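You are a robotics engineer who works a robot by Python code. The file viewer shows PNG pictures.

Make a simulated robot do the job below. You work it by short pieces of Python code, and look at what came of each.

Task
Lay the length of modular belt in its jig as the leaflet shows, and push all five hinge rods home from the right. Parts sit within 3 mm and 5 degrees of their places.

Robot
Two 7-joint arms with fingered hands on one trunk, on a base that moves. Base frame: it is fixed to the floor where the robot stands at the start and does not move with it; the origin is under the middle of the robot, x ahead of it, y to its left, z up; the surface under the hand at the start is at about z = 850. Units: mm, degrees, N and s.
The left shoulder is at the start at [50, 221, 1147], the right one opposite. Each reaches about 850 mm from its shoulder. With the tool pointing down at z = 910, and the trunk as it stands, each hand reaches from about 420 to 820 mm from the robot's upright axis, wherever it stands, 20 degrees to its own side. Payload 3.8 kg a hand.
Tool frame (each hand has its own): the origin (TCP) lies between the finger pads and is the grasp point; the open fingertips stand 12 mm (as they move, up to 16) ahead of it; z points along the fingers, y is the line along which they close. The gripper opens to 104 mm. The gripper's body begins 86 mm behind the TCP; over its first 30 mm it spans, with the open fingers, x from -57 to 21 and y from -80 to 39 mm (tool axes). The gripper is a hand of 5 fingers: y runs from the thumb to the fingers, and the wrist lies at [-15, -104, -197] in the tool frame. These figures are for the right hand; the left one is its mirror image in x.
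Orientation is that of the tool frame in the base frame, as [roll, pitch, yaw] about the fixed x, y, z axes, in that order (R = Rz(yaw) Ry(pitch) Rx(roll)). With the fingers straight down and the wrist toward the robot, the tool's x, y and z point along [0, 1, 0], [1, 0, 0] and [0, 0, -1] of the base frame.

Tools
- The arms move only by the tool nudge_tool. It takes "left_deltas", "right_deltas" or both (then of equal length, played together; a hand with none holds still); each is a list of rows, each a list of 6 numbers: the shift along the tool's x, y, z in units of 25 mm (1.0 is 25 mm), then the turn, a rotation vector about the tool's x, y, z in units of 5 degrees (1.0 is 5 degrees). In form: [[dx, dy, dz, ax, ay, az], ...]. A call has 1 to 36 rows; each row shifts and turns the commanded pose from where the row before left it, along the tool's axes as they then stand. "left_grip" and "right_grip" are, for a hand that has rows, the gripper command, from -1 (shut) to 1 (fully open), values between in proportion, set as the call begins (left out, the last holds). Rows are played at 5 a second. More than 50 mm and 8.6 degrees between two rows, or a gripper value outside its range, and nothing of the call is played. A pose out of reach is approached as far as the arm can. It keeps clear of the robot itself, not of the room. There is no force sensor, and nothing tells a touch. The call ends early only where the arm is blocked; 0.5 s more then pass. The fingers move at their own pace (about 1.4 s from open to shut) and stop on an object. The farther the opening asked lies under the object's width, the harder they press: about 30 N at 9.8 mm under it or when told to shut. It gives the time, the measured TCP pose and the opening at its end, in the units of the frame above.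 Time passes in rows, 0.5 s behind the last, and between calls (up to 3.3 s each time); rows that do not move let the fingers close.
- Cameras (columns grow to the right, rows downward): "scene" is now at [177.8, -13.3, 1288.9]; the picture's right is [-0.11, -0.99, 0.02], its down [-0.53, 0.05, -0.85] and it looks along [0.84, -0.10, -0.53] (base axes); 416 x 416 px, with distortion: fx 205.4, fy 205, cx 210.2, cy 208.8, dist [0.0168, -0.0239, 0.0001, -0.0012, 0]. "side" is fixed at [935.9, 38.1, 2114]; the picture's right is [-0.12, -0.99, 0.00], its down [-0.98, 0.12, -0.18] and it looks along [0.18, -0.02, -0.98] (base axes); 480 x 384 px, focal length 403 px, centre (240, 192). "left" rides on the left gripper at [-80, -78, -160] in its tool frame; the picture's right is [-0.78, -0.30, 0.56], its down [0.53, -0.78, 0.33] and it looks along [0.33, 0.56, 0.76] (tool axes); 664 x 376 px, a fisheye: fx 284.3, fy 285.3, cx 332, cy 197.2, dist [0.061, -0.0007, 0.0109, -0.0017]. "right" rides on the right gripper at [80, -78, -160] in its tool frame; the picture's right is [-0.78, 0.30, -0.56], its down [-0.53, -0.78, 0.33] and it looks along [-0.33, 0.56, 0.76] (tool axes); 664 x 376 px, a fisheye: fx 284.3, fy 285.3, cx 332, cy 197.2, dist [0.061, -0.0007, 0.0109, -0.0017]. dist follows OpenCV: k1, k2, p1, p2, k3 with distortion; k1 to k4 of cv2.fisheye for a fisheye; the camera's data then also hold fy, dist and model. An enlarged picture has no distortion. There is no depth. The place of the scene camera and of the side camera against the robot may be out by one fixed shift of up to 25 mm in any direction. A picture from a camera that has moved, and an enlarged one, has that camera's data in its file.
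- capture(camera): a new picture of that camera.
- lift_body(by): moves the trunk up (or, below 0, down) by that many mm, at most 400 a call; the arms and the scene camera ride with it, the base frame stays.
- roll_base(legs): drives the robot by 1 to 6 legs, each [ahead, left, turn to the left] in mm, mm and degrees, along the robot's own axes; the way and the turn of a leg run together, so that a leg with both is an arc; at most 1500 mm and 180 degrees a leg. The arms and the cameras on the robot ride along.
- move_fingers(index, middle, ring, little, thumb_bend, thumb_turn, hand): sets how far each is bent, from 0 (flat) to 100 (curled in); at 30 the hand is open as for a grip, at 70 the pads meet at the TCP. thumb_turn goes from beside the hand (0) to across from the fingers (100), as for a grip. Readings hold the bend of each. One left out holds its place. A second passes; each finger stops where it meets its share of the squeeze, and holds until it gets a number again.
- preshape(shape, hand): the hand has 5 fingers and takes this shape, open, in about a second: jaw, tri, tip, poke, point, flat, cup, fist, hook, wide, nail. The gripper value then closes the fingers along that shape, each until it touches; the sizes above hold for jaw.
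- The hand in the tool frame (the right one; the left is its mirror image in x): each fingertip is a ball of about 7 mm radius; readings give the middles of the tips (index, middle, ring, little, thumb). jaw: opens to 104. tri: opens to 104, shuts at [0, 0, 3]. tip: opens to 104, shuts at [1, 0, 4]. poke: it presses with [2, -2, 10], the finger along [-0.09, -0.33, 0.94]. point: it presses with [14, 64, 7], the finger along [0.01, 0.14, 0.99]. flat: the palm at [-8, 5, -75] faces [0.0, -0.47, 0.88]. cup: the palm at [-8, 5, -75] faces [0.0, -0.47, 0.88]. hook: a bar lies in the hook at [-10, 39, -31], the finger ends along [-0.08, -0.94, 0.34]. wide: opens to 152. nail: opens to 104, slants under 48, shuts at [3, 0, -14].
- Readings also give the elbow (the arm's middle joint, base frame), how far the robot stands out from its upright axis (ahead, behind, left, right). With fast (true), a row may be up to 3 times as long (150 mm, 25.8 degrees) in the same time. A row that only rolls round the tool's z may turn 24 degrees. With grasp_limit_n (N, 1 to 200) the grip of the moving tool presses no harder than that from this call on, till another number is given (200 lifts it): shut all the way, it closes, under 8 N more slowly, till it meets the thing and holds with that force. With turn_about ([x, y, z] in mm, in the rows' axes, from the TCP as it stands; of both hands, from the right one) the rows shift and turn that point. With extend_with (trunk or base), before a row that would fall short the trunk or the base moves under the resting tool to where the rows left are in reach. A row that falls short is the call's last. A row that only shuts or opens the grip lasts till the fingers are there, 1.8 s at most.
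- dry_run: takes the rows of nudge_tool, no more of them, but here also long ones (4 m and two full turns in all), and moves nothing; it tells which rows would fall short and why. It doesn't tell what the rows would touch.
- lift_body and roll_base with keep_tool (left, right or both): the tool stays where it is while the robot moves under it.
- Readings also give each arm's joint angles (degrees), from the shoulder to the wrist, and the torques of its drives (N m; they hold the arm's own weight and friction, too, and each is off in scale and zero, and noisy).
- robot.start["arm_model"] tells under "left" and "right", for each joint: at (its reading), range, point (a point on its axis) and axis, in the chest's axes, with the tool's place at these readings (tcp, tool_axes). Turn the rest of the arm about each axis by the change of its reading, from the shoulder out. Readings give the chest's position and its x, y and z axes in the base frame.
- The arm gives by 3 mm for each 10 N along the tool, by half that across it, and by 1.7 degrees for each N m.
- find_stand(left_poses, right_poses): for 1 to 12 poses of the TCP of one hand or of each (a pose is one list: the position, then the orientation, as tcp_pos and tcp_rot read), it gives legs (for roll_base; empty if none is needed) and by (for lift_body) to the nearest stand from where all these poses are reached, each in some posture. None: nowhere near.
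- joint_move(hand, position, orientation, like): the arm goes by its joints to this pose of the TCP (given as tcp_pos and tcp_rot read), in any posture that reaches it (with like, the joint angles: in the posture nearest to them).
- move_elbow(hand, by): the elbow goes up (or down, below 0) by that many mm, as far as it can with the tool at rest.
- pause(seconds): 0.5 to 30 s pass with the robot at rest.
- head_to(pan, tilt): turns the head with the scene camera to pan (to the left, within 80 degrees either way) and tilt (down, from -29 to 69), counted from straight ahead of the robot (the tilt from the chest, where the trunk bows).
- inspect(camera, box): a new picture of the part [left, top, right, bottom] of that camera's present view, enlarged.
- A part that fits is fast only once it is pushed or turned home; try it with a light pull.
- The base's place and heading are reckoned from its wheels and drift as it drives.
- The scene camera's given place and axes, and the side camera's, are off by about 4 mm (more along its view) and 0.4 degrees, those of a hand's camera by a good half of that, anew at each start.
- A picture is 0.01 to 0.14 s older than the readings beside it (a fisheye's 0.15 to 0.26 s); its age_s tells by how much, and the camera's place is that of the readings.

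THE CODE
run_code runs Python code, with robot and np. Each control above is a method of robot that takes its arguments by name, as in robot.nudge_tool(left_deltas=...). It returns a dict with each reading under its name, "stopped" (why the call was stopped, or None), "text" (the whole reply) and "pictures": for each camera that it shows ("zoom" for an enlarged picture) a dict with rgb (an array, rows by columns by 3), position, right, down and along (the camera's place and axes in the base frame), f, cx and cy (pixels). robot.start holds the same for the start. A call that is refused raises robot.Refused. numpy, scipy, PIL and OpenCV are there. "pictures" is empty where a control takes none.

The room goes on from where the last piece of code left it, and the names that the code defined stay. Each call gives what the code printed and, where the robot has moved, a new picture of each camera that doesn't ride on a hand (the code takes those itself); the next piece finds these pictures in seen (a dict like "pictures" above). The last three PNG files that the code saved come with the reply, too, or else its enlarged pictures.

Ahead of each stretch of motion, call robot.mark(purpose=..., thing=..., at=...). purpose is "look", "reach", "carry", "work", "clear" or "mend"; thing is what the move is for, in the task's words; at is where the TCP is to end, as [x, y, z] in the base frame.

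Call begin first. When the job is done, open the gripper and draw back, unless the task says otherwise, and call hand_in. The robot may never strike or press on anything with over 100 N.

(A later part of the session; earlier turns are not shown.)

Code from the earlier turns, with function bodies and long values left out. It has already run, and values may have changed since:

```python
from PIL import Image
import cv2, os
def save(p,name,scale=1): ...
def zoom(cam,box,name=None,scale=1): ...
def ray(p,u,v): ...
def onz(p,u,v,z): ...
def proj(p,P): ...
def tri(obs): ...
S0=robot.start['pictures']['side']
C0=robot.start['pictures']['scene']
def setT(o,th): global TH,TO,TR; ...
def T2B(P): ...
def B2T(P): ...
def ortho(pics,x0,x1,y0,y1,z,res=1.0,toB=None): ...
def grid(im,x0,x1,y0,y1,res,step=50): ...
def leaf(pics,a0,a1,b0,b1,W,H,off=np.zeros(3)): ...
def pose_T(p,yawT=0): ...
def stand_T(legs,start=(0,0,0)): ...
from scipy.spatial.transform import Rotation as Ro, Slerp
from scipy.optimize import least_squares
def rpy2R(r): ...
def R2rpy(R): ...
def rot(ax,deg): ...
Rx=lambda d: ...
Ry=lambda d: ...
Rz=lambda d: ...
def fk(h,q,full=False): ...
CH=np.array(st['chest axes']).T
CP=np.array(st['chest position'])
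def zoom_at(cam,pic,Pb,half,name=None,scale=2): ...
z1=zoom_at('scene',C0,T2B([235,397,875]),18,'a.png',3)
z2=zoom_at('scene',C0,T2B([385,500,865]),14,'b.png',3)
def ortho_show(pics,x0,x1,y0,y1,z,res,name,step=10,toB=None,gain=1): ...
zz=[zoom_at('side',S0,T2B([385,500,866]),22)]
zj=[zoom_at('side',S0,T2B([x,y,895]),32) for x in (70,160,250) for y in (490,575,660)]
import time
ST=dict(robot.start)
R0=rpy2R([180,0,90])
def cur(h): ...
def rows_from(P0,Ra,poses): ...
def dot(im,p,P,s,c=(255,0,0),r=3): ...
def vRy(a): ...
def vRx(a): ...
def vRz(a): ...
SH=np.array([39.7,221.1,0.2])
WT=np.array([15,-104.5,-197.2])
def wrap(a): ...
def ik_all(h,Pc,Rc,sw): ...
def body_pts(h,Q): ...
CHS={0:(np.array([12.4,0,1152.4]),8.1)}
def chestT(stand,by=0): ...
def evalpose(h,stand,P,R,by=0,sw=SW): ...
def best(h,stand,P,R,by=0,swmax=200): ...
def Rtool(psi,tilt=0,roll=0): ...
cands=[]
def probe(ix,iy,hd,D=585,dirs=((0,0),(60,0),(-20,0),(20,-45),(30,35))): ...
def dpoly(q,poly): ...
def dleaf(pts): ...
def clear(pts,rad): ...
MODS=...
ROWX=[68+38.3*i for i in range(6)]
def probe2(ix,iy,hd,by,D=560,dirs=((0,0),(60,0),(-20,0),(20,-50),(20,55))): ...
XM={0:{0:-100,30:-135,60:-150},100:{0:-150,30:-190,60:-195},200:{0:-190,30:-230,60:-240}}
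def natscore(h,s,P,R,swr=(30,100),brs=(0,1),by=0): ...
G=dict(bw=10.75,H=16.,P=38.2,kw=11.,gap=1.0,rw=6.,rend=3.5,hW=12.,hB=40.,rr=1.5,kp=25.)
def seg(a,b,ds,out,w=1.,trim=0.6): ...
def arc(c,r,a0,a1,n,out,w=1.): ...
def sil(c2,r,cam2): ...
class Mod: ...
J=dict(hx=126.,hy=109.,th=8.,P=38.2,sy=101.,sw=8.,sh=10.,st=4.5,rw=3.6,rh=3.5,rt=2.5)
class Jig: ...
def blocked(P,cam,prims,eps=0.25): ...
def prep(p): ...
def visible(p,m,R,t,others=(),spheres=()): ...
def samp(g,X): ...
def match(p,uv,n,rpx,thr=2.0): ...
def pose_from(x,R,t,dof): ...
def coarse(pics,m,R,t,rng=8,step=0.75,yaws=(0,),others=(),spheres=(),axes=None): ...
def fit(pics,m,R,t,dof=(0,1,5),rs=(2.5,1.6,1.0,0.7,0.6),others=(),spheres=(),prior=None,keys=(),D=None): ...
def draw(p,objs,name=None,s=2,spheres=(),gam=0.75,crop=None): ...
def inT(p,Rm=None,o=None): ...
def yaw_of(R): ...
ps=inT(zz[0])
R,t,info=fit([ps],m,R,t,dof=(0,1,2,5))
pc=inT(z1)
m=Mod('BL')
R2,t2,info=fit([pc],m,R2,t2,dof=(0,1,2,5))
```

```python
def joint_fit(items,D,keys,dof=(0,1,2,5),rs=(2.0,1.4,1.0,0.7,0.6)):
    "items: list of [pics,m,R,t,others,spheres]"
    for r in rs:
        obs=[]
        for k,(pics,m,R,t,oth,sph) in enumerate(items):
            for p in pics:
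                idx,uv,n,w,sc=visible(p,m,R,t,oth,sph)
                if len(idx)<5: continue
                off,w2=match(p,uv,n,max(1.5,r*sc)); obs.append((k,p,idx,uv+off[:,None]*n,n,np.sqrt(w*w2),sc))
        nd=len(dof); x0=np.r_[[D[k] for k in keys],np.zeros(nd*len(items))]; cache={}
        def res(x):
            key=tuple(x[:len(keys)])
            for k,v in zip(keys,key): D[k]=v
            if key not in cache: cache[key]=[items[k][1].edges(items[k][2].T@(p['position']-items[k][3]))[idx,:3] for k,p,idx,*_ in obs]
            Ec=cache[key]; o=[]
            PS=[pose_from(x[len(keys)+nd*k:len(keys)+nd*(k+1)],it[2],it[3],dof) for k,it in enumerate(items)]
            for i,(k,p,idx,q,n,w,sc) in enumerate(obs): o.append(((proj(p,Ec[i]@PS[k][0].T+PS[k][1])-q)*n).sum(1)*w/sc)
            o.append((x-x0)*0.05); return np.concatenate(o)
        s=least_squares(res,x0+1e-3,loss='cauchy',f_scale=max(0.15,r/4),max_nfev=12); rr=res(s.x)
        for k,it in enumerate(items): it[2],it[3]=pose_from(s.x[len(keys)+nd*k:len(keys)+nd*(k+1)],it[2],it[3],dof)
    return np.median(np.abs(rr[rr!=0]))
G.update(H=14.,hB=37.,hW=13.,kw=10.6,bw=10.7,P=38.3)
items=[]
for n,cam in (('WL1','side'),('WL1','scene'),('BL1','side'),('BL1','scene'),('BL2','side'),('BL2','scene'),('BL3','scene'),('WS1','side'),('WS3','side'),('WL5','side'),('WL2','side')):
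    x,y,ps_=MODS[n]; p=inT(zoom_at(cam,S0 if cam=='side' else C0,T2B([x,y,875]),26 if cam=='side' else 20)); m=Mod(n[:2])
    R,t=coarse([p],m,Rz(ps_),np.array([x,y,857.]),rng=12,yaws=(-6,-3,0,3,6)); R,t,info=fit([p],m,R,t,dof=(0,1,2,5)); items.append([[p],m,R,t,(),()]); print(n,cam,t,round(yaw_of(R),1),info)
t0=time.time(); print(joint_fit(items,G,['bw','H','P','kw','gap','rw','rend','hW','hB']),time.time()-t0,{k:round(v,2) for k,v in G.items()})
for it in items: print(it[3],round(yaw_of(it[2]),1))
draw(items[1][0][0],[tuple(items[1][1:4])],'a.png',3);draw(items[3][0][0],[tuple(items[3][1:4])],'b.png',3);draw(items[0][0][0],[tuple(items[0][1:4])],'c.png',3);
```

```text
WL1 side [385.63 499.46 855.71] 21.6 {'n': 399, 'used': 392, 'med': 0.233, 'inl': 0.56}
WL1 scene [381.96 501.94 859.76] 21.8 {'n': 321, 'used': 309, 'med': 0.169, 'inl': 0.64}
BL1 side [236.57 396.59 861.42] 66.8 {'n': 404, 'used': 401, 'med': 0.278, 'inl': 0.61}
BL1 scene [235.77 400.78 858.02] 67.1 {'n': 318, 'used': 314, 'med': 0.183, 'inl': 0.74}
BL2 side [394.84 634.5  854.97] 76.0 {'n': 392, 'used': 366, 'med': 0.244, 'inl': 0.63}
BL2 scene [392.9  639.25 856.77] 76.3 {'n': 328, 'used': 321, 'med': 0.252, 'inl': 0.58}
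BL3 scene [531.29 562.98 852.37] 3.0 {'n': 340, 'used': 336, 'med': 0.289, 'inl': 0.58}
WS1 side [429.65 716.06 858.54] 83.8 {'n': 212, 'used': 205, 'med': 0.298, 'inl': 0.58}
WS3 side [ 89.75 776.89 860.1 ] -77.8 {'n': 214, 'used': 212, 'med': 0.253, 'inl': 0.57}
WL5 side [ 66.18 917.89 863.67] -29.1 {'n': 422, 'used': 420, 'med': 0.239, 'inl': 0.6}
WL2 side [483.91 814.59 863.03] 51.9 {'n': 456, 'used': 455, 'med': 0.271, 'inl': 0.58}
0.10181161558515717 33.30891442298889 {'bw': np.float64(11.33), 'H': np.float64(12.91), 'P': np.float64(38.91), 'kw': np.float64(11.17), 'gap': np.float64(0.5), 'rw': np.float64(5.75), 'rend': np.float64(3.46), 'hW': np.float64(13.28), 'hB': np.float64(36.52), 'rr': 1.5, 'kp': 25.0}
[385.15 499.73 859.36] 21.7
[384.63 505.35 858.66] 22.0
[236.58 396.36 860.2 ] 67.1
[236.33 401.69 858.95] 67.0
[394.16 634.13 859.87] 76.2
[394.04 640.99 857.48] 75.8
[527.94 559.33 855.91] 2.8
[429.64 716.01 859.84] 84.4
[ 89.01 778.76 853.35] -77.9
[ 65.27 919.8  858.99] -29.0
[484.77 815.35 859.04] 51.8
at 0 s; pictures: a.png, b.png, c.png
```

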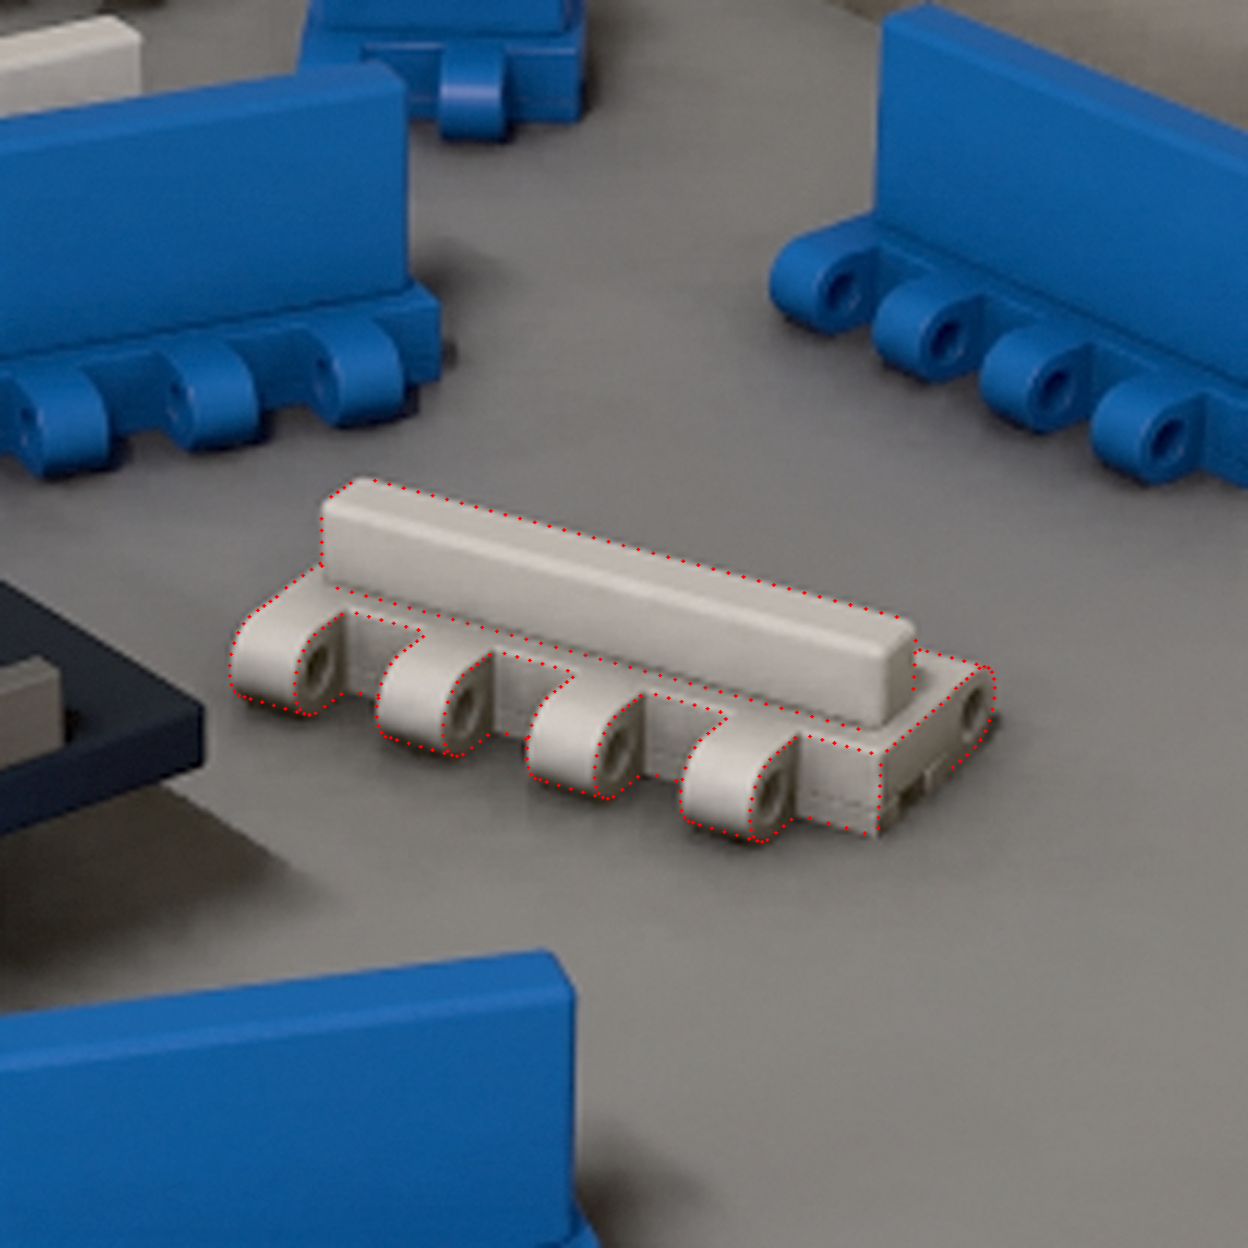

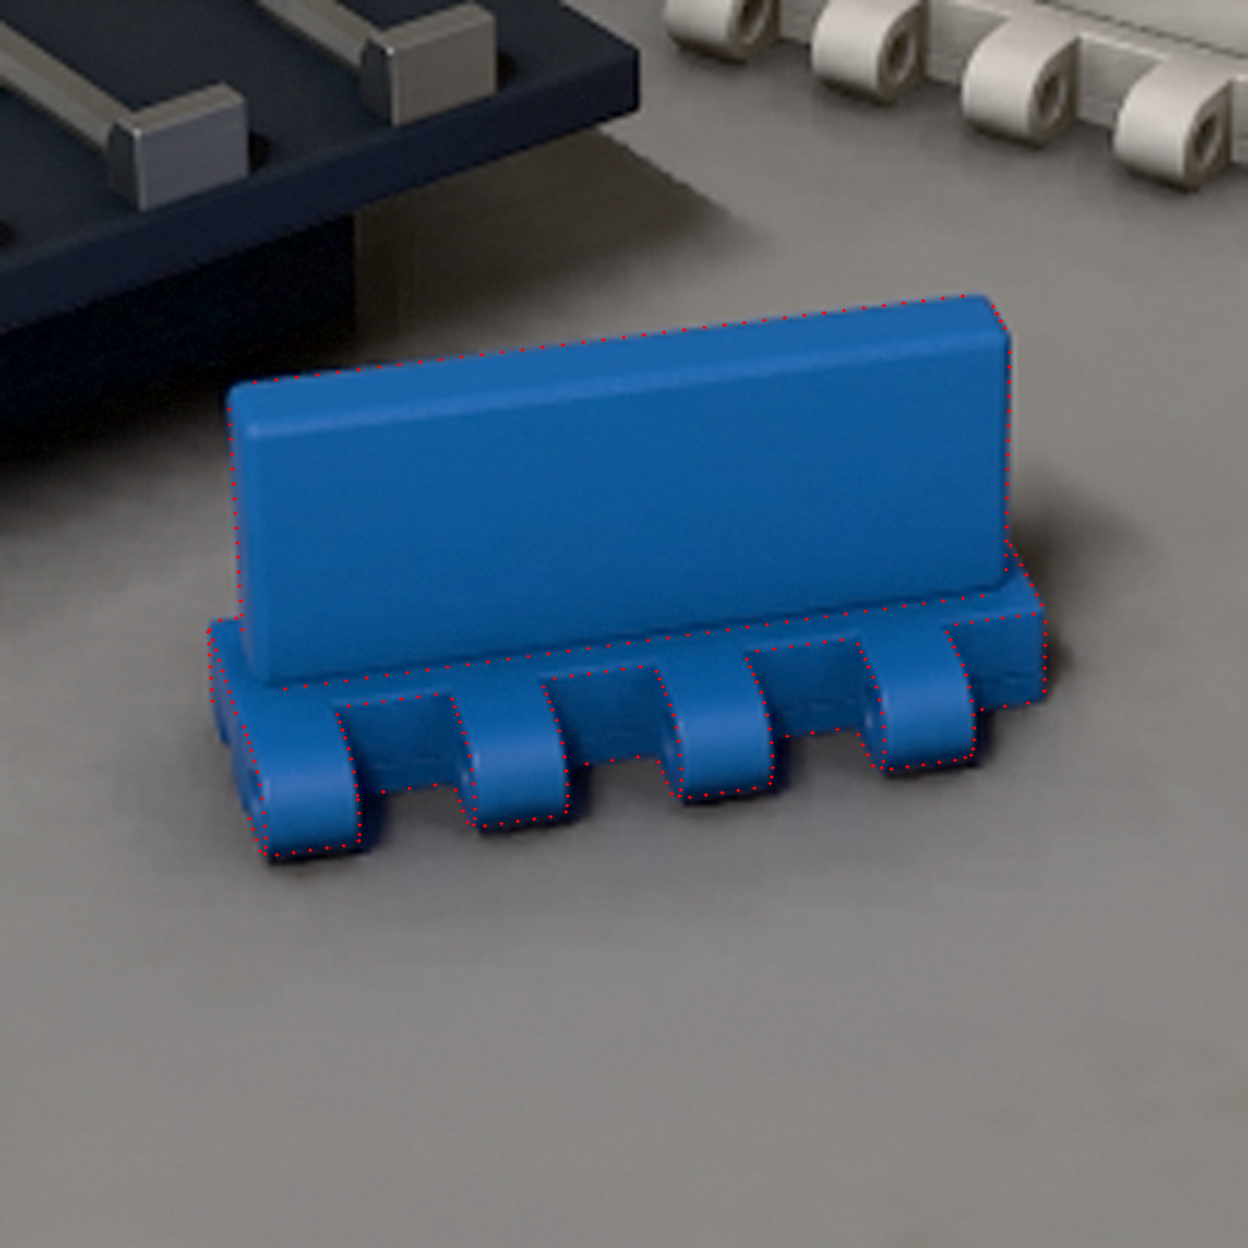

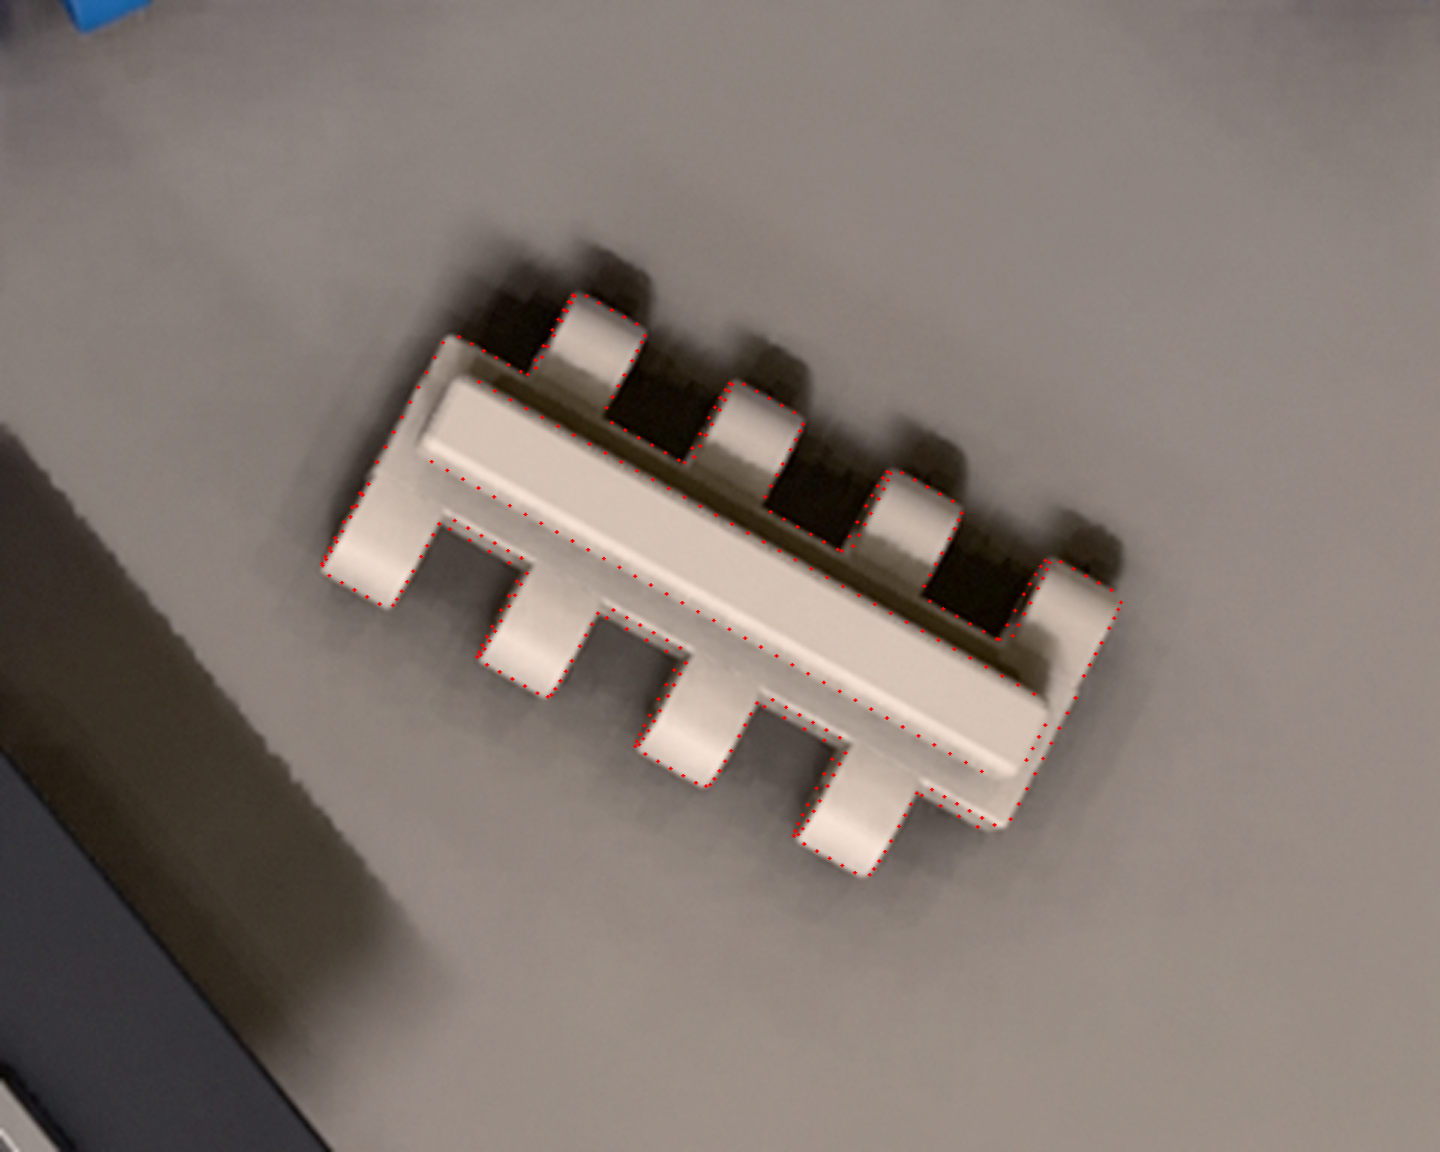

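```python
G.update(bw=11.2,H=13.5,P=38.4,kw=11.,gap=0.6,rw=5.9,rend=3.4,hW=13.3,hB=36.3)
jig=Jig()
pj=[inT(p) for p in zj]; pcj=[inT(zoom_at('scene',C0,T2B([x,y,900]),20)) for x in (90,230) for y in (490,570,650)]
ij=[]
for pics in (pj,pcj):
    R,t=coarse(pics,jig,Rz(0.4),np.array([164,576,901.]),rng=10,step=1); R,t,info=fit(pics,jig,R,t,dof=(0,1,2,5),rs=(3,2,1.4,1)); print(t,yaw_of(R),info); ij.append([pics,jig,R,t,(),()])
print(joint_fit(ij,J,['hx','hy','th','P','sy','sw','sh','st','rw','rh','rt']),{k:round(float(v),2) for k,v in J.items()})
for it in ij: print(it[3],yaw_of(it[2]))
draw(pcj[0],[tuple(ij[1][1:4])],'a.png',3,gam=.55); draw(pcj[2],[tuple(ij[1][1:4])],'b.png',3,gam=.55); draw(pj[0],[tuple(ij[0][1:4])],'c.png',3)
MP={}
for n,(x,y,ps_) in MODS.items():
    p=inT(zoom_at('side',S0,T2B([x,y,875]),26)); m=Mod(n[:2])
    R,t=coarse([p],m,Rz(ps_),np.array([x,y,859.]),rng=9,yaws=(-9,-6,-3,0,3,6,9)); R,t,info=fit([p],m,R,t); MP[n]=(t,yaw_of(R)); print(n,t,round(yaw_of(R),1),info)
```

```text
[164.28 576.22 896.1 ] 0.4108776183652656 {'n': 3554, 'used': 3456, 'med': 0.1, 'inl': 0.68}
[165.02 585.94 902.1 ] 0.6093888149234439 {'n': 2928, 'used': 2396, 'med': 0.38, 'inl': 0.38}
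0.0675365692441125 {'hx': 125.96, 'hy': 108.62, 'th': 9.79, 'P': 38.21, 'sy': 101.17, 'sw': 8.09, 'sh': 11.43, 'st': 5.15, 'rw': 2.36, 'rh': 3.85, 'rt': 2.47}
[164.29 576.38 896.28] 0.40869855621677215
[165.14 585.69 901.31] 0.6535241713165022
WL1 [385.11 499.71 859.  ] 21.7 {'n': 399, 'used': 396, 'med': 0.128, 'inl': 0.85}
WL2 [484.68 815.27 859.  ] 51.8 {'n': 450, 'used': 450, 'med': 0.184, 'inl': 0.84}
WL3 [ 427.54 1023.79  859.  ] -17.9 {'n': 448, 'used': 442, 'med': 0.162, 'inl': 0.85}
WL4 [535.17 980.18 859.  ] -18.1 {'n': 450, 'used': 415, 'med': 0.161, 'inl': 0.72}
WL5 [ 65.35 919.65 859.  ] -29.0 {'n': 422, 'used': 419, 'med': 0.151, 'inl': 0.82}
WL6 [  64.38 1098.4   859.  ] -80.3 {'n': 405, 'used': 396, 'med': 0.166, 'inl': 0.77}
WS1 [429.69 716.02 859.  ] 84.3 {'n': 212, 'used': 202, 'med': 0.133, 'inl': 0.83}
WS2 [ 540.44 1099.6   859.  ] 14.5 {'n': 239, 'used': 236, 'med': 0.203, 'inl': 0.67}
WS3 [ 89.68 777.48 859.  ] -77.8 {'n': 214, 'used': 214, 'med': 0.157, 'inl': 0.8}
WS4 [  90.64 1022.91  859.  ] -86.3 {'n': 230, 'used': 226, 'med': 0.183, 'inl': 0.71}
BL1 [236.6  396.26 859.  ] 67.0 {'n': 412, 'used': 411, 'med': 0.15, 'inl': 0.79}
BL2 [394.24 634.18 859.  ] 76.1 {'n': 393, 'used': 375, 'med': 0.149, 'inl': 0.72}
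BL3 [525.27 549.99 859.  ] 2.6 {'n': 388, 'used': 387, 'med': 0.17, 'inl': 0.88}
BS1 [386.04 820.94 859.  ] 78.0 {'n': 187, 'used': 184, 'med': 0.182, 'inl': 0.73}
BS2 [515.33 709.5  859.  ] 48.8 {'n': 187, 'used': 186, 'med': 0.184, 'inl': 0.77}
at 0 s; pictures: a.png, b.png, c.png
```

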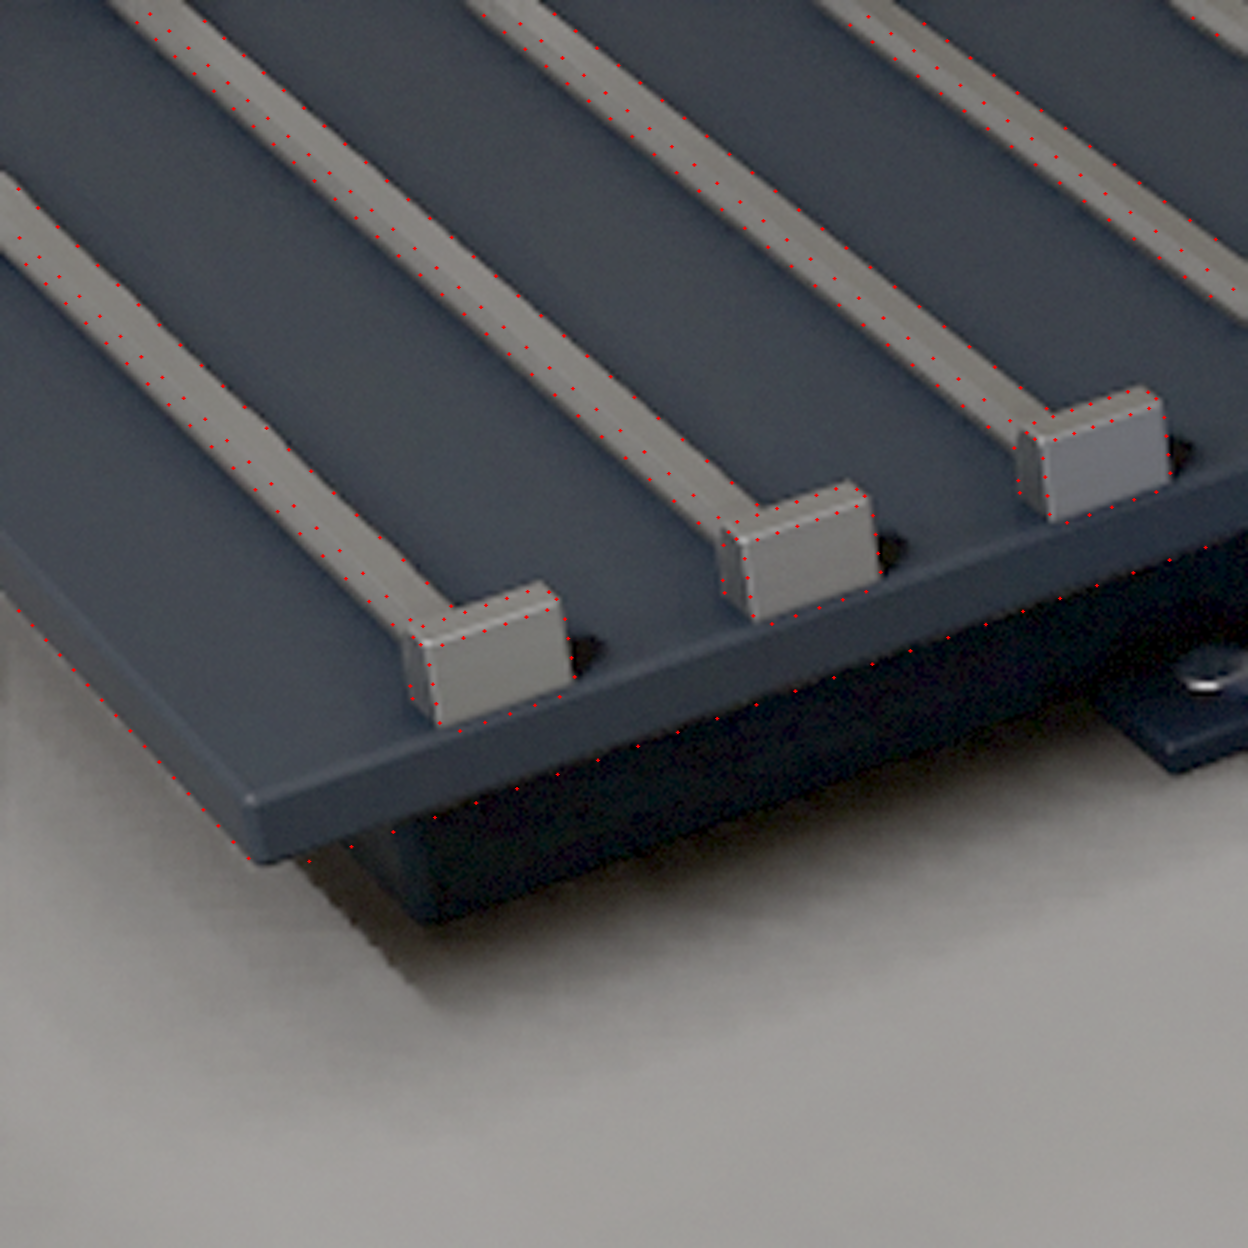

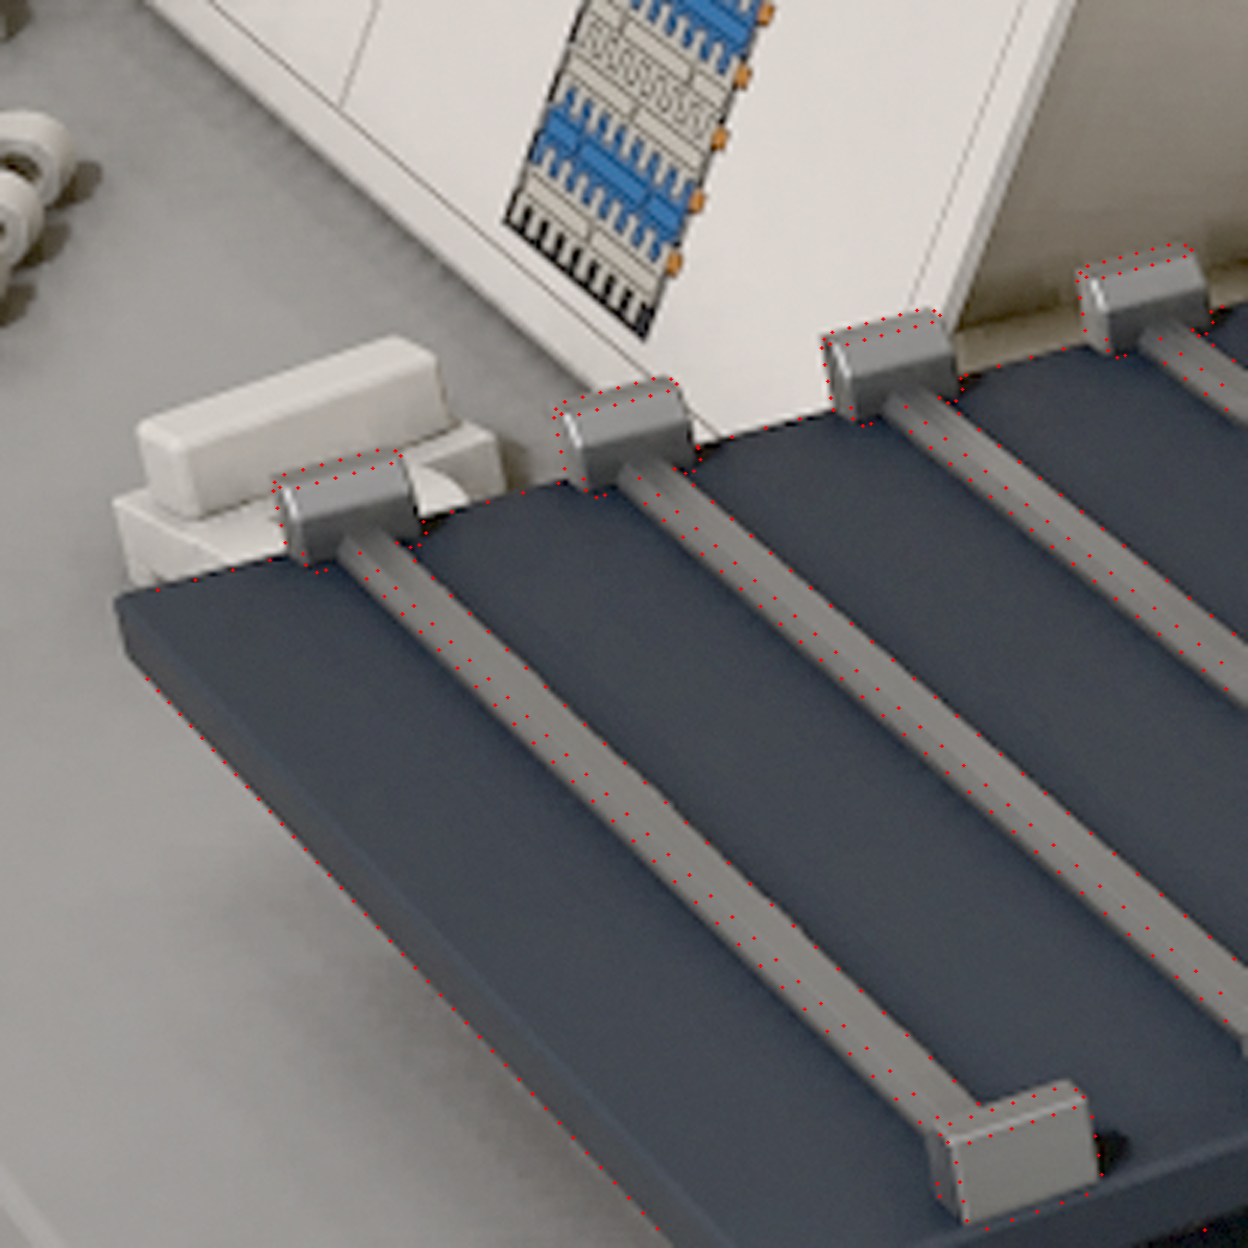

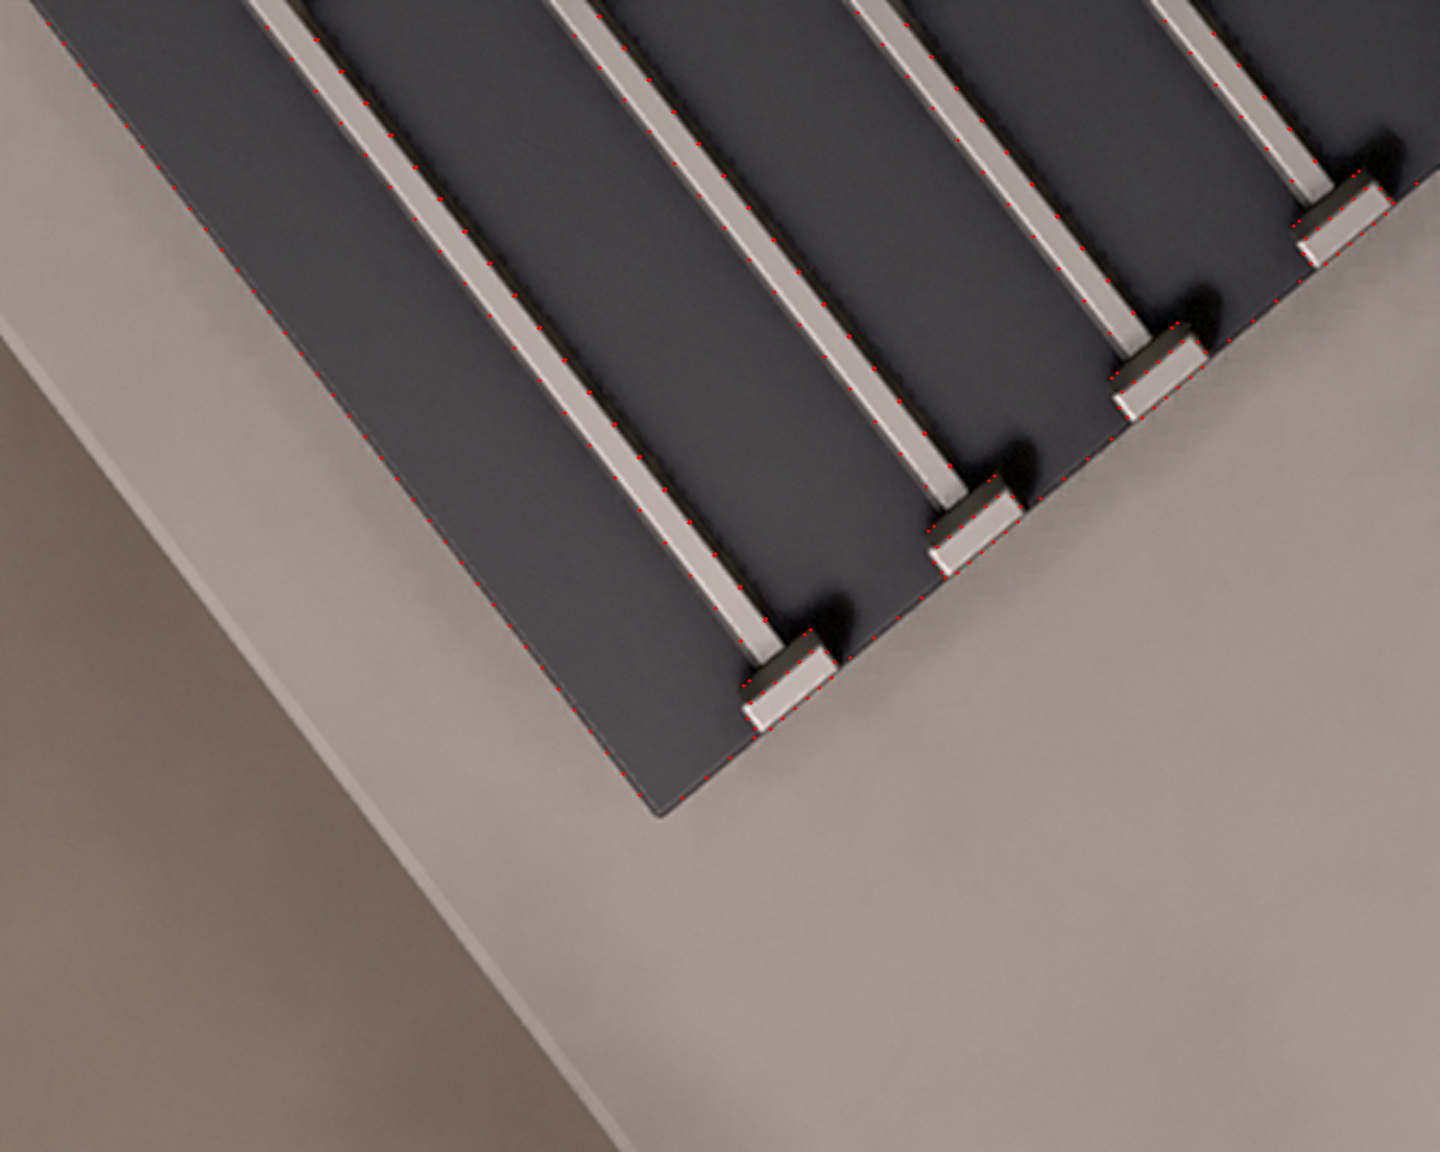

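```python
def upd(r):
    global ST
    for k,v in r.items():
        if k not in ('pictures',): ST[k]=v
    if r.get('stopped'): print('STOPPED:',r['stopped'])
    return r
robot.mark(purpose='look',thing='the floor in front of the table',at=[float(v) for v in ST['right_tcp_pos']])
r=upd(robot.head_to(pan=50,tilt=35)); print(r['text'])
p=r['pictures']['scene']; save(p,'a.png',2.5); Cl=p
```

```text
time_s: 1.7
left_tcp_pos: [478.5, 226.2, 1091.7]
left_tcp_rot: [-180.0, 0.0, 90.0]
left_finger_gap: 103.4
left_shape: jaw
left_bend: [30.0, 30.0, 30.0, 30.0, 30.0, 97.0]
left_fingertips: [[-5.6, 58.3, 2.3], [10.8, 60.0, 3.8], [28.2, 60.1, -0.2], [43.2, 57.1, -18.6], [0.4, -58.6, 1.6]]
left_joint angles: [67.6, 51.5, -27.5, 121.9, 59.3, -108.0, 43.7]
left_joint torques: [12.97, 3.6, 5.85, 1.02, -0.19, 0.48, -0.01]
left_elbow: [230.7, 437.4, 1074.7]
right_tcp_pos: [549.8, -211.7, 1064.8]
right_tcp_rot: [180.0, 0.0, 90.0]
right_finger_gap: 103.4
right_shape: jaw
right_bend: [30.0, 30.0, 30.0, 30.0, 30.0, 97.0]
right_fingertips: [[6.3, 58.4, 2.8], [-11.0, 58.8, 4.0], [-27.9, 58.4, 0.4], [-42.9, 57.0, -19.1], [0.0, -59.4, 2.1]]
right_joint angles: [75.4, 48.3, -42.1, 108.4, -124.6, 97.3, -138.4]
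right_joint torques: [10.79, -0.14, 5.85, 1.11, -0.65, -0.58, 0.05]
right_elbow: [252.2, -424.7, 1084.6]
trunk travel left (down, up): [-225.0, 231.0]
robot x, y, heading: [-1.3, 0.9, -0.2]
stands out: [626.0, 316.0, 521.0, 506.0]
chest position: [12.4, -0.7, 1152.4]
chest axes: [[0.99, 0.0, -0.1411], [0.0, 1.0, 0.0], [0.1411, 0.0, 0.99]]
head pan, tilt: [50.0, 35.1]
Traceback (most recent call last):
  File "code25", line 10, in <module>
    p=r['pictures']['scene']; save(p,'a.png',2.5); Cl=p
      ~~~~~~~~~~~~~^^^^^^^^^
KeyError: 'scene'
at 2 s; pictures: scene, side
```

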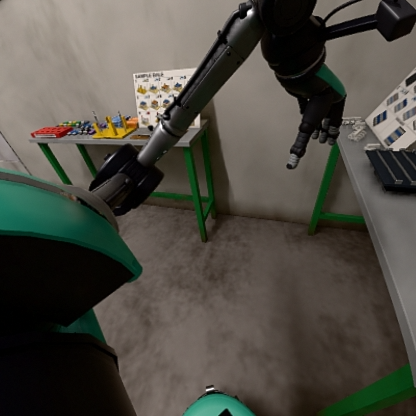

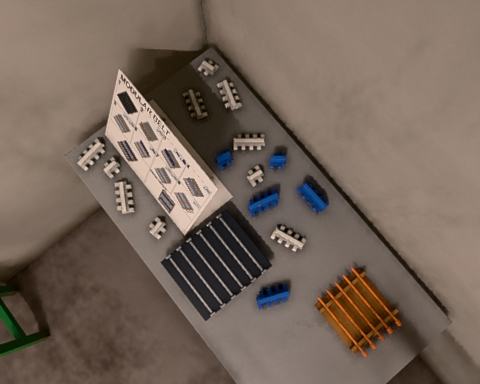

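```python
Cl=robot.capture(camera='scene')['pictures']['scene']; save(Cl,'a.png',3)
z=zoom('scene',[110,50,230,170],'b.png',2)
for n,uv,zz_ in [('leg front',(204,241),0),('leg back',(214,219),0),('table leg',(311,234),0),('top corner',(190,143),859),('top back',(208,120),859),('top far',(29,139),859),('wheel',(210,387),150),('base',(245,405),250),('base',(185,412),250)]:
    P=onz(Cl,*uv,zz_); print(n,B2T(P).round(0),P.round(0))
P,RR,pts,axs=fk('left',ST['left_joint angles'],True)
Q=np.array([ST['left_joint angles']]); pts,rad,E,W=body_pts('left',Q); pts=pts[0]@CH.T+CP+[0,0,9]
im=cv2.resize(Cl['rgb'],None,fx=3,fy=3)
for p_,r_ in zip(pts,rad):
    uv=proj(Cl,p_)[0]; d=(p_-Cl['position'])@Cl['along']
    if d>50: cv2.circle(im,tuple(int(v*3) for v in uv),int(3*205*r_/d),(255,255,0),1)
Image.fromarray(im).save('c.png')
```

```text
leg front [-767.  867.    0.] [ 701. 1052.    0.]
leg back [-763. 1134.    0.] [ 930. 1190.    0.]
table leg [  41. 1119.    0.] [1343.  500.    0.]
top corner [-706.  805.  859.] [681. 967. 859.]
top back [-724. 1159.  859.] [ 972. 1170.  859.]
top far [-1934.   809.   859.] [  34. 2010.  859.]
wheel [-418.   -4.  150.] [148. 294. 150.]
base [-266.  -28.  250.] [208. 152. 250.]
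base [-468. -110.  250.] [ 31. 280. 250.]
at 2 s; pictures: a.png, b.png, c.png
```

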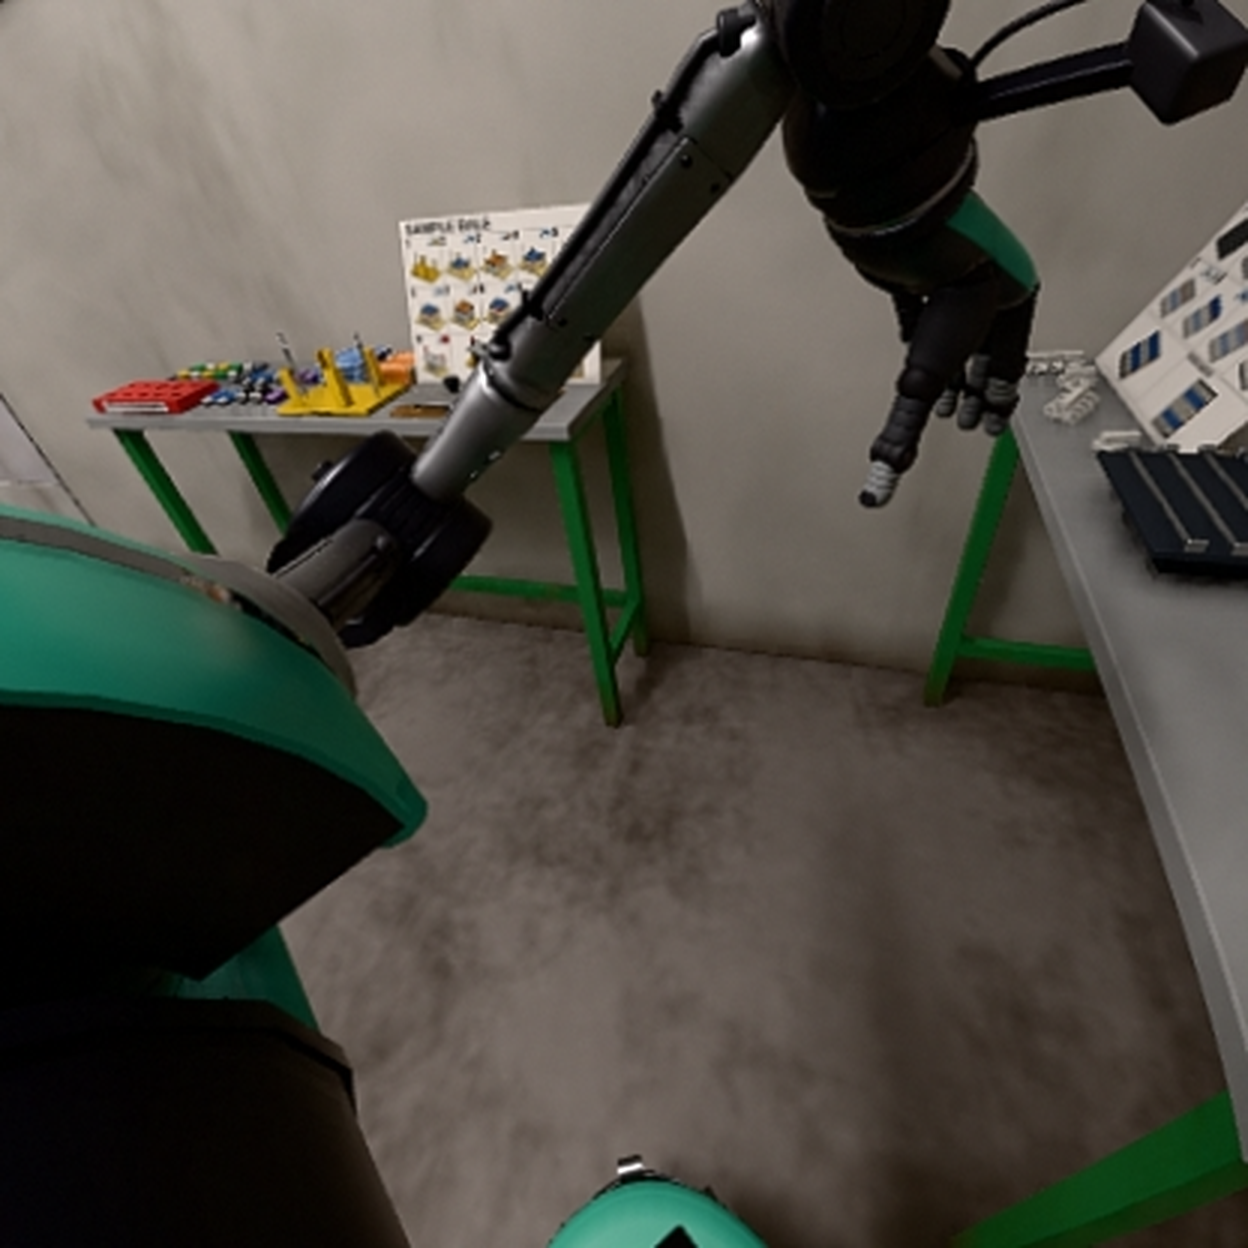

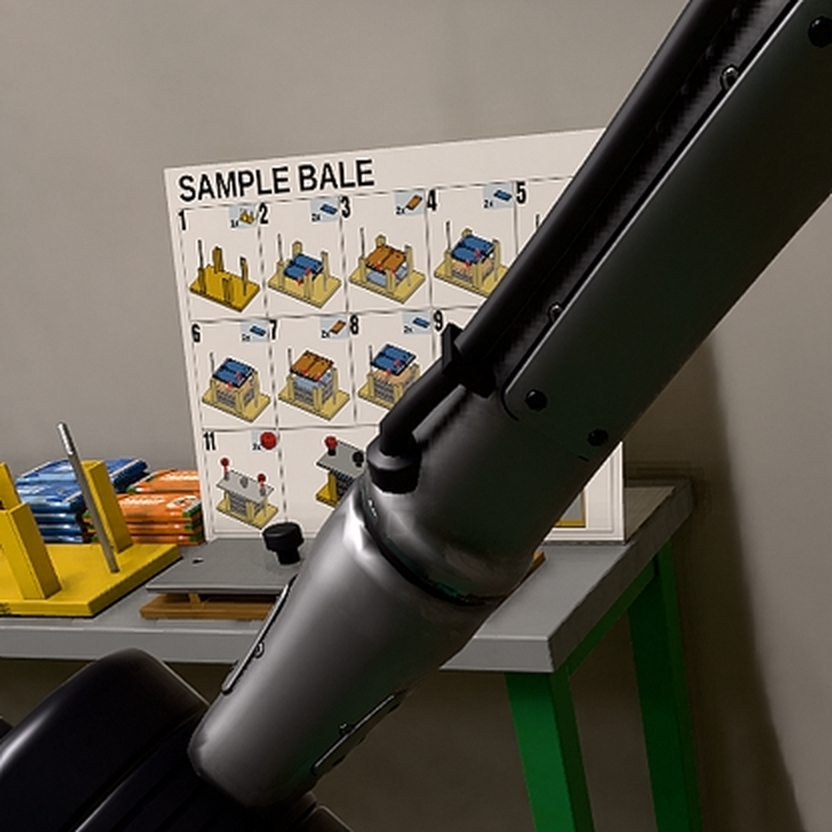

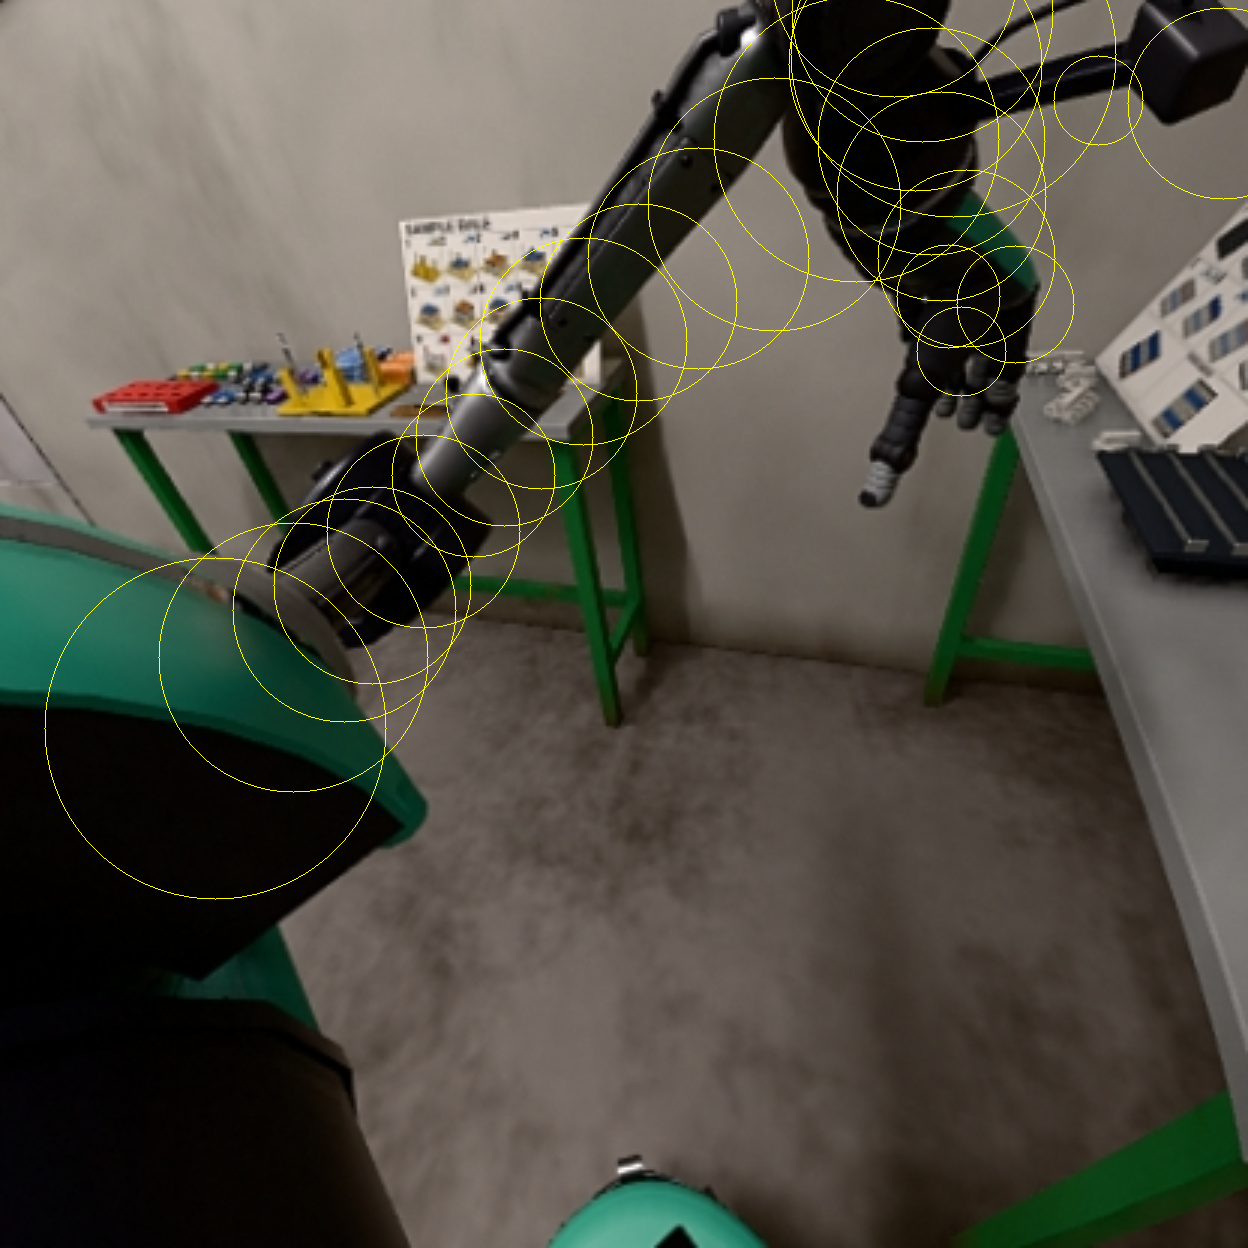

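```python
robot.mark(purpose='reach',thing='long white module',at=[float(v) for v in T2B([65,920,880])])
r=upd(robot.lift_body(by=100)); print(r['text'])
```

```text
time_s: 3.4
left_tcp_pos: [479.2, 225.8, 1190.4]
left_tcp_rot: [-179.7, 0.0, 90.0]
left_finger_gap: 103.4
left_shape: jaw
left_bend: [30.0, 30.0, 30.0, 30.0, 30.0, 97.0]
left_fingertips: [[-5.6, 58.3, 2.3], [10.8, 60.0, 3.8], [28.2, 60.1, -0.2], [43.2, 57.1, -18.6], [0.4, -58.6, 1.6]]
left_joint angles: [60.1, 45.4, -25.6, 116.6, 52.7, -108.8, 38.6]
left_joint torques: [14.1, 3.69, 5.85, 2.28, -0.03, 0.56, 0.01]
left_elbow: [219.2, 421.9, 1157.5]
right_tcp_pos: [549.6, -212.7, 1164.9]
right_tcp_rot: [-179.7, 0.1, 90.2]
right_finger_gap: 103.4
right_shape: jaw
right_bend: [30.0, 30.0, 30.0, 30.0, 30.0, 97.0]
right_fingertips: [[6.3, 58.4, 2.8], [-11.0, 58.8, 4.0], [-27.9, 58.4, 0.4], [-42.9, 57.0, -19.1], [0.0, -59.4, 2.1]]
right_joint angles: [80.8, 50.7, -57.2, 102.0, -119.4, 88.5, -137.1]
right_joint torques: [11.45, -0.74, 6.61, 1.0, -0.56, -0.51, 0.02]
right_elbow: [230.1, -430.8, 1226.3]
trunk travel left (down, up): [-325.0, 131.0]
robot x, y, heading: [-1.3, 0.9, -0.2]
stands out: [627.0, 316.0, 500.0, 509.0]
chest position: [-14.6, 0.3, 1254.5]
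chest axes: [[0.9989, 0.0, -0.0466], [0.0, 1.0, 0.0], [0.0466, 0.0, 0.9989]]
head pan, tilt: [50.0, 35.1]
at 3 s; pictures: scene, side
```

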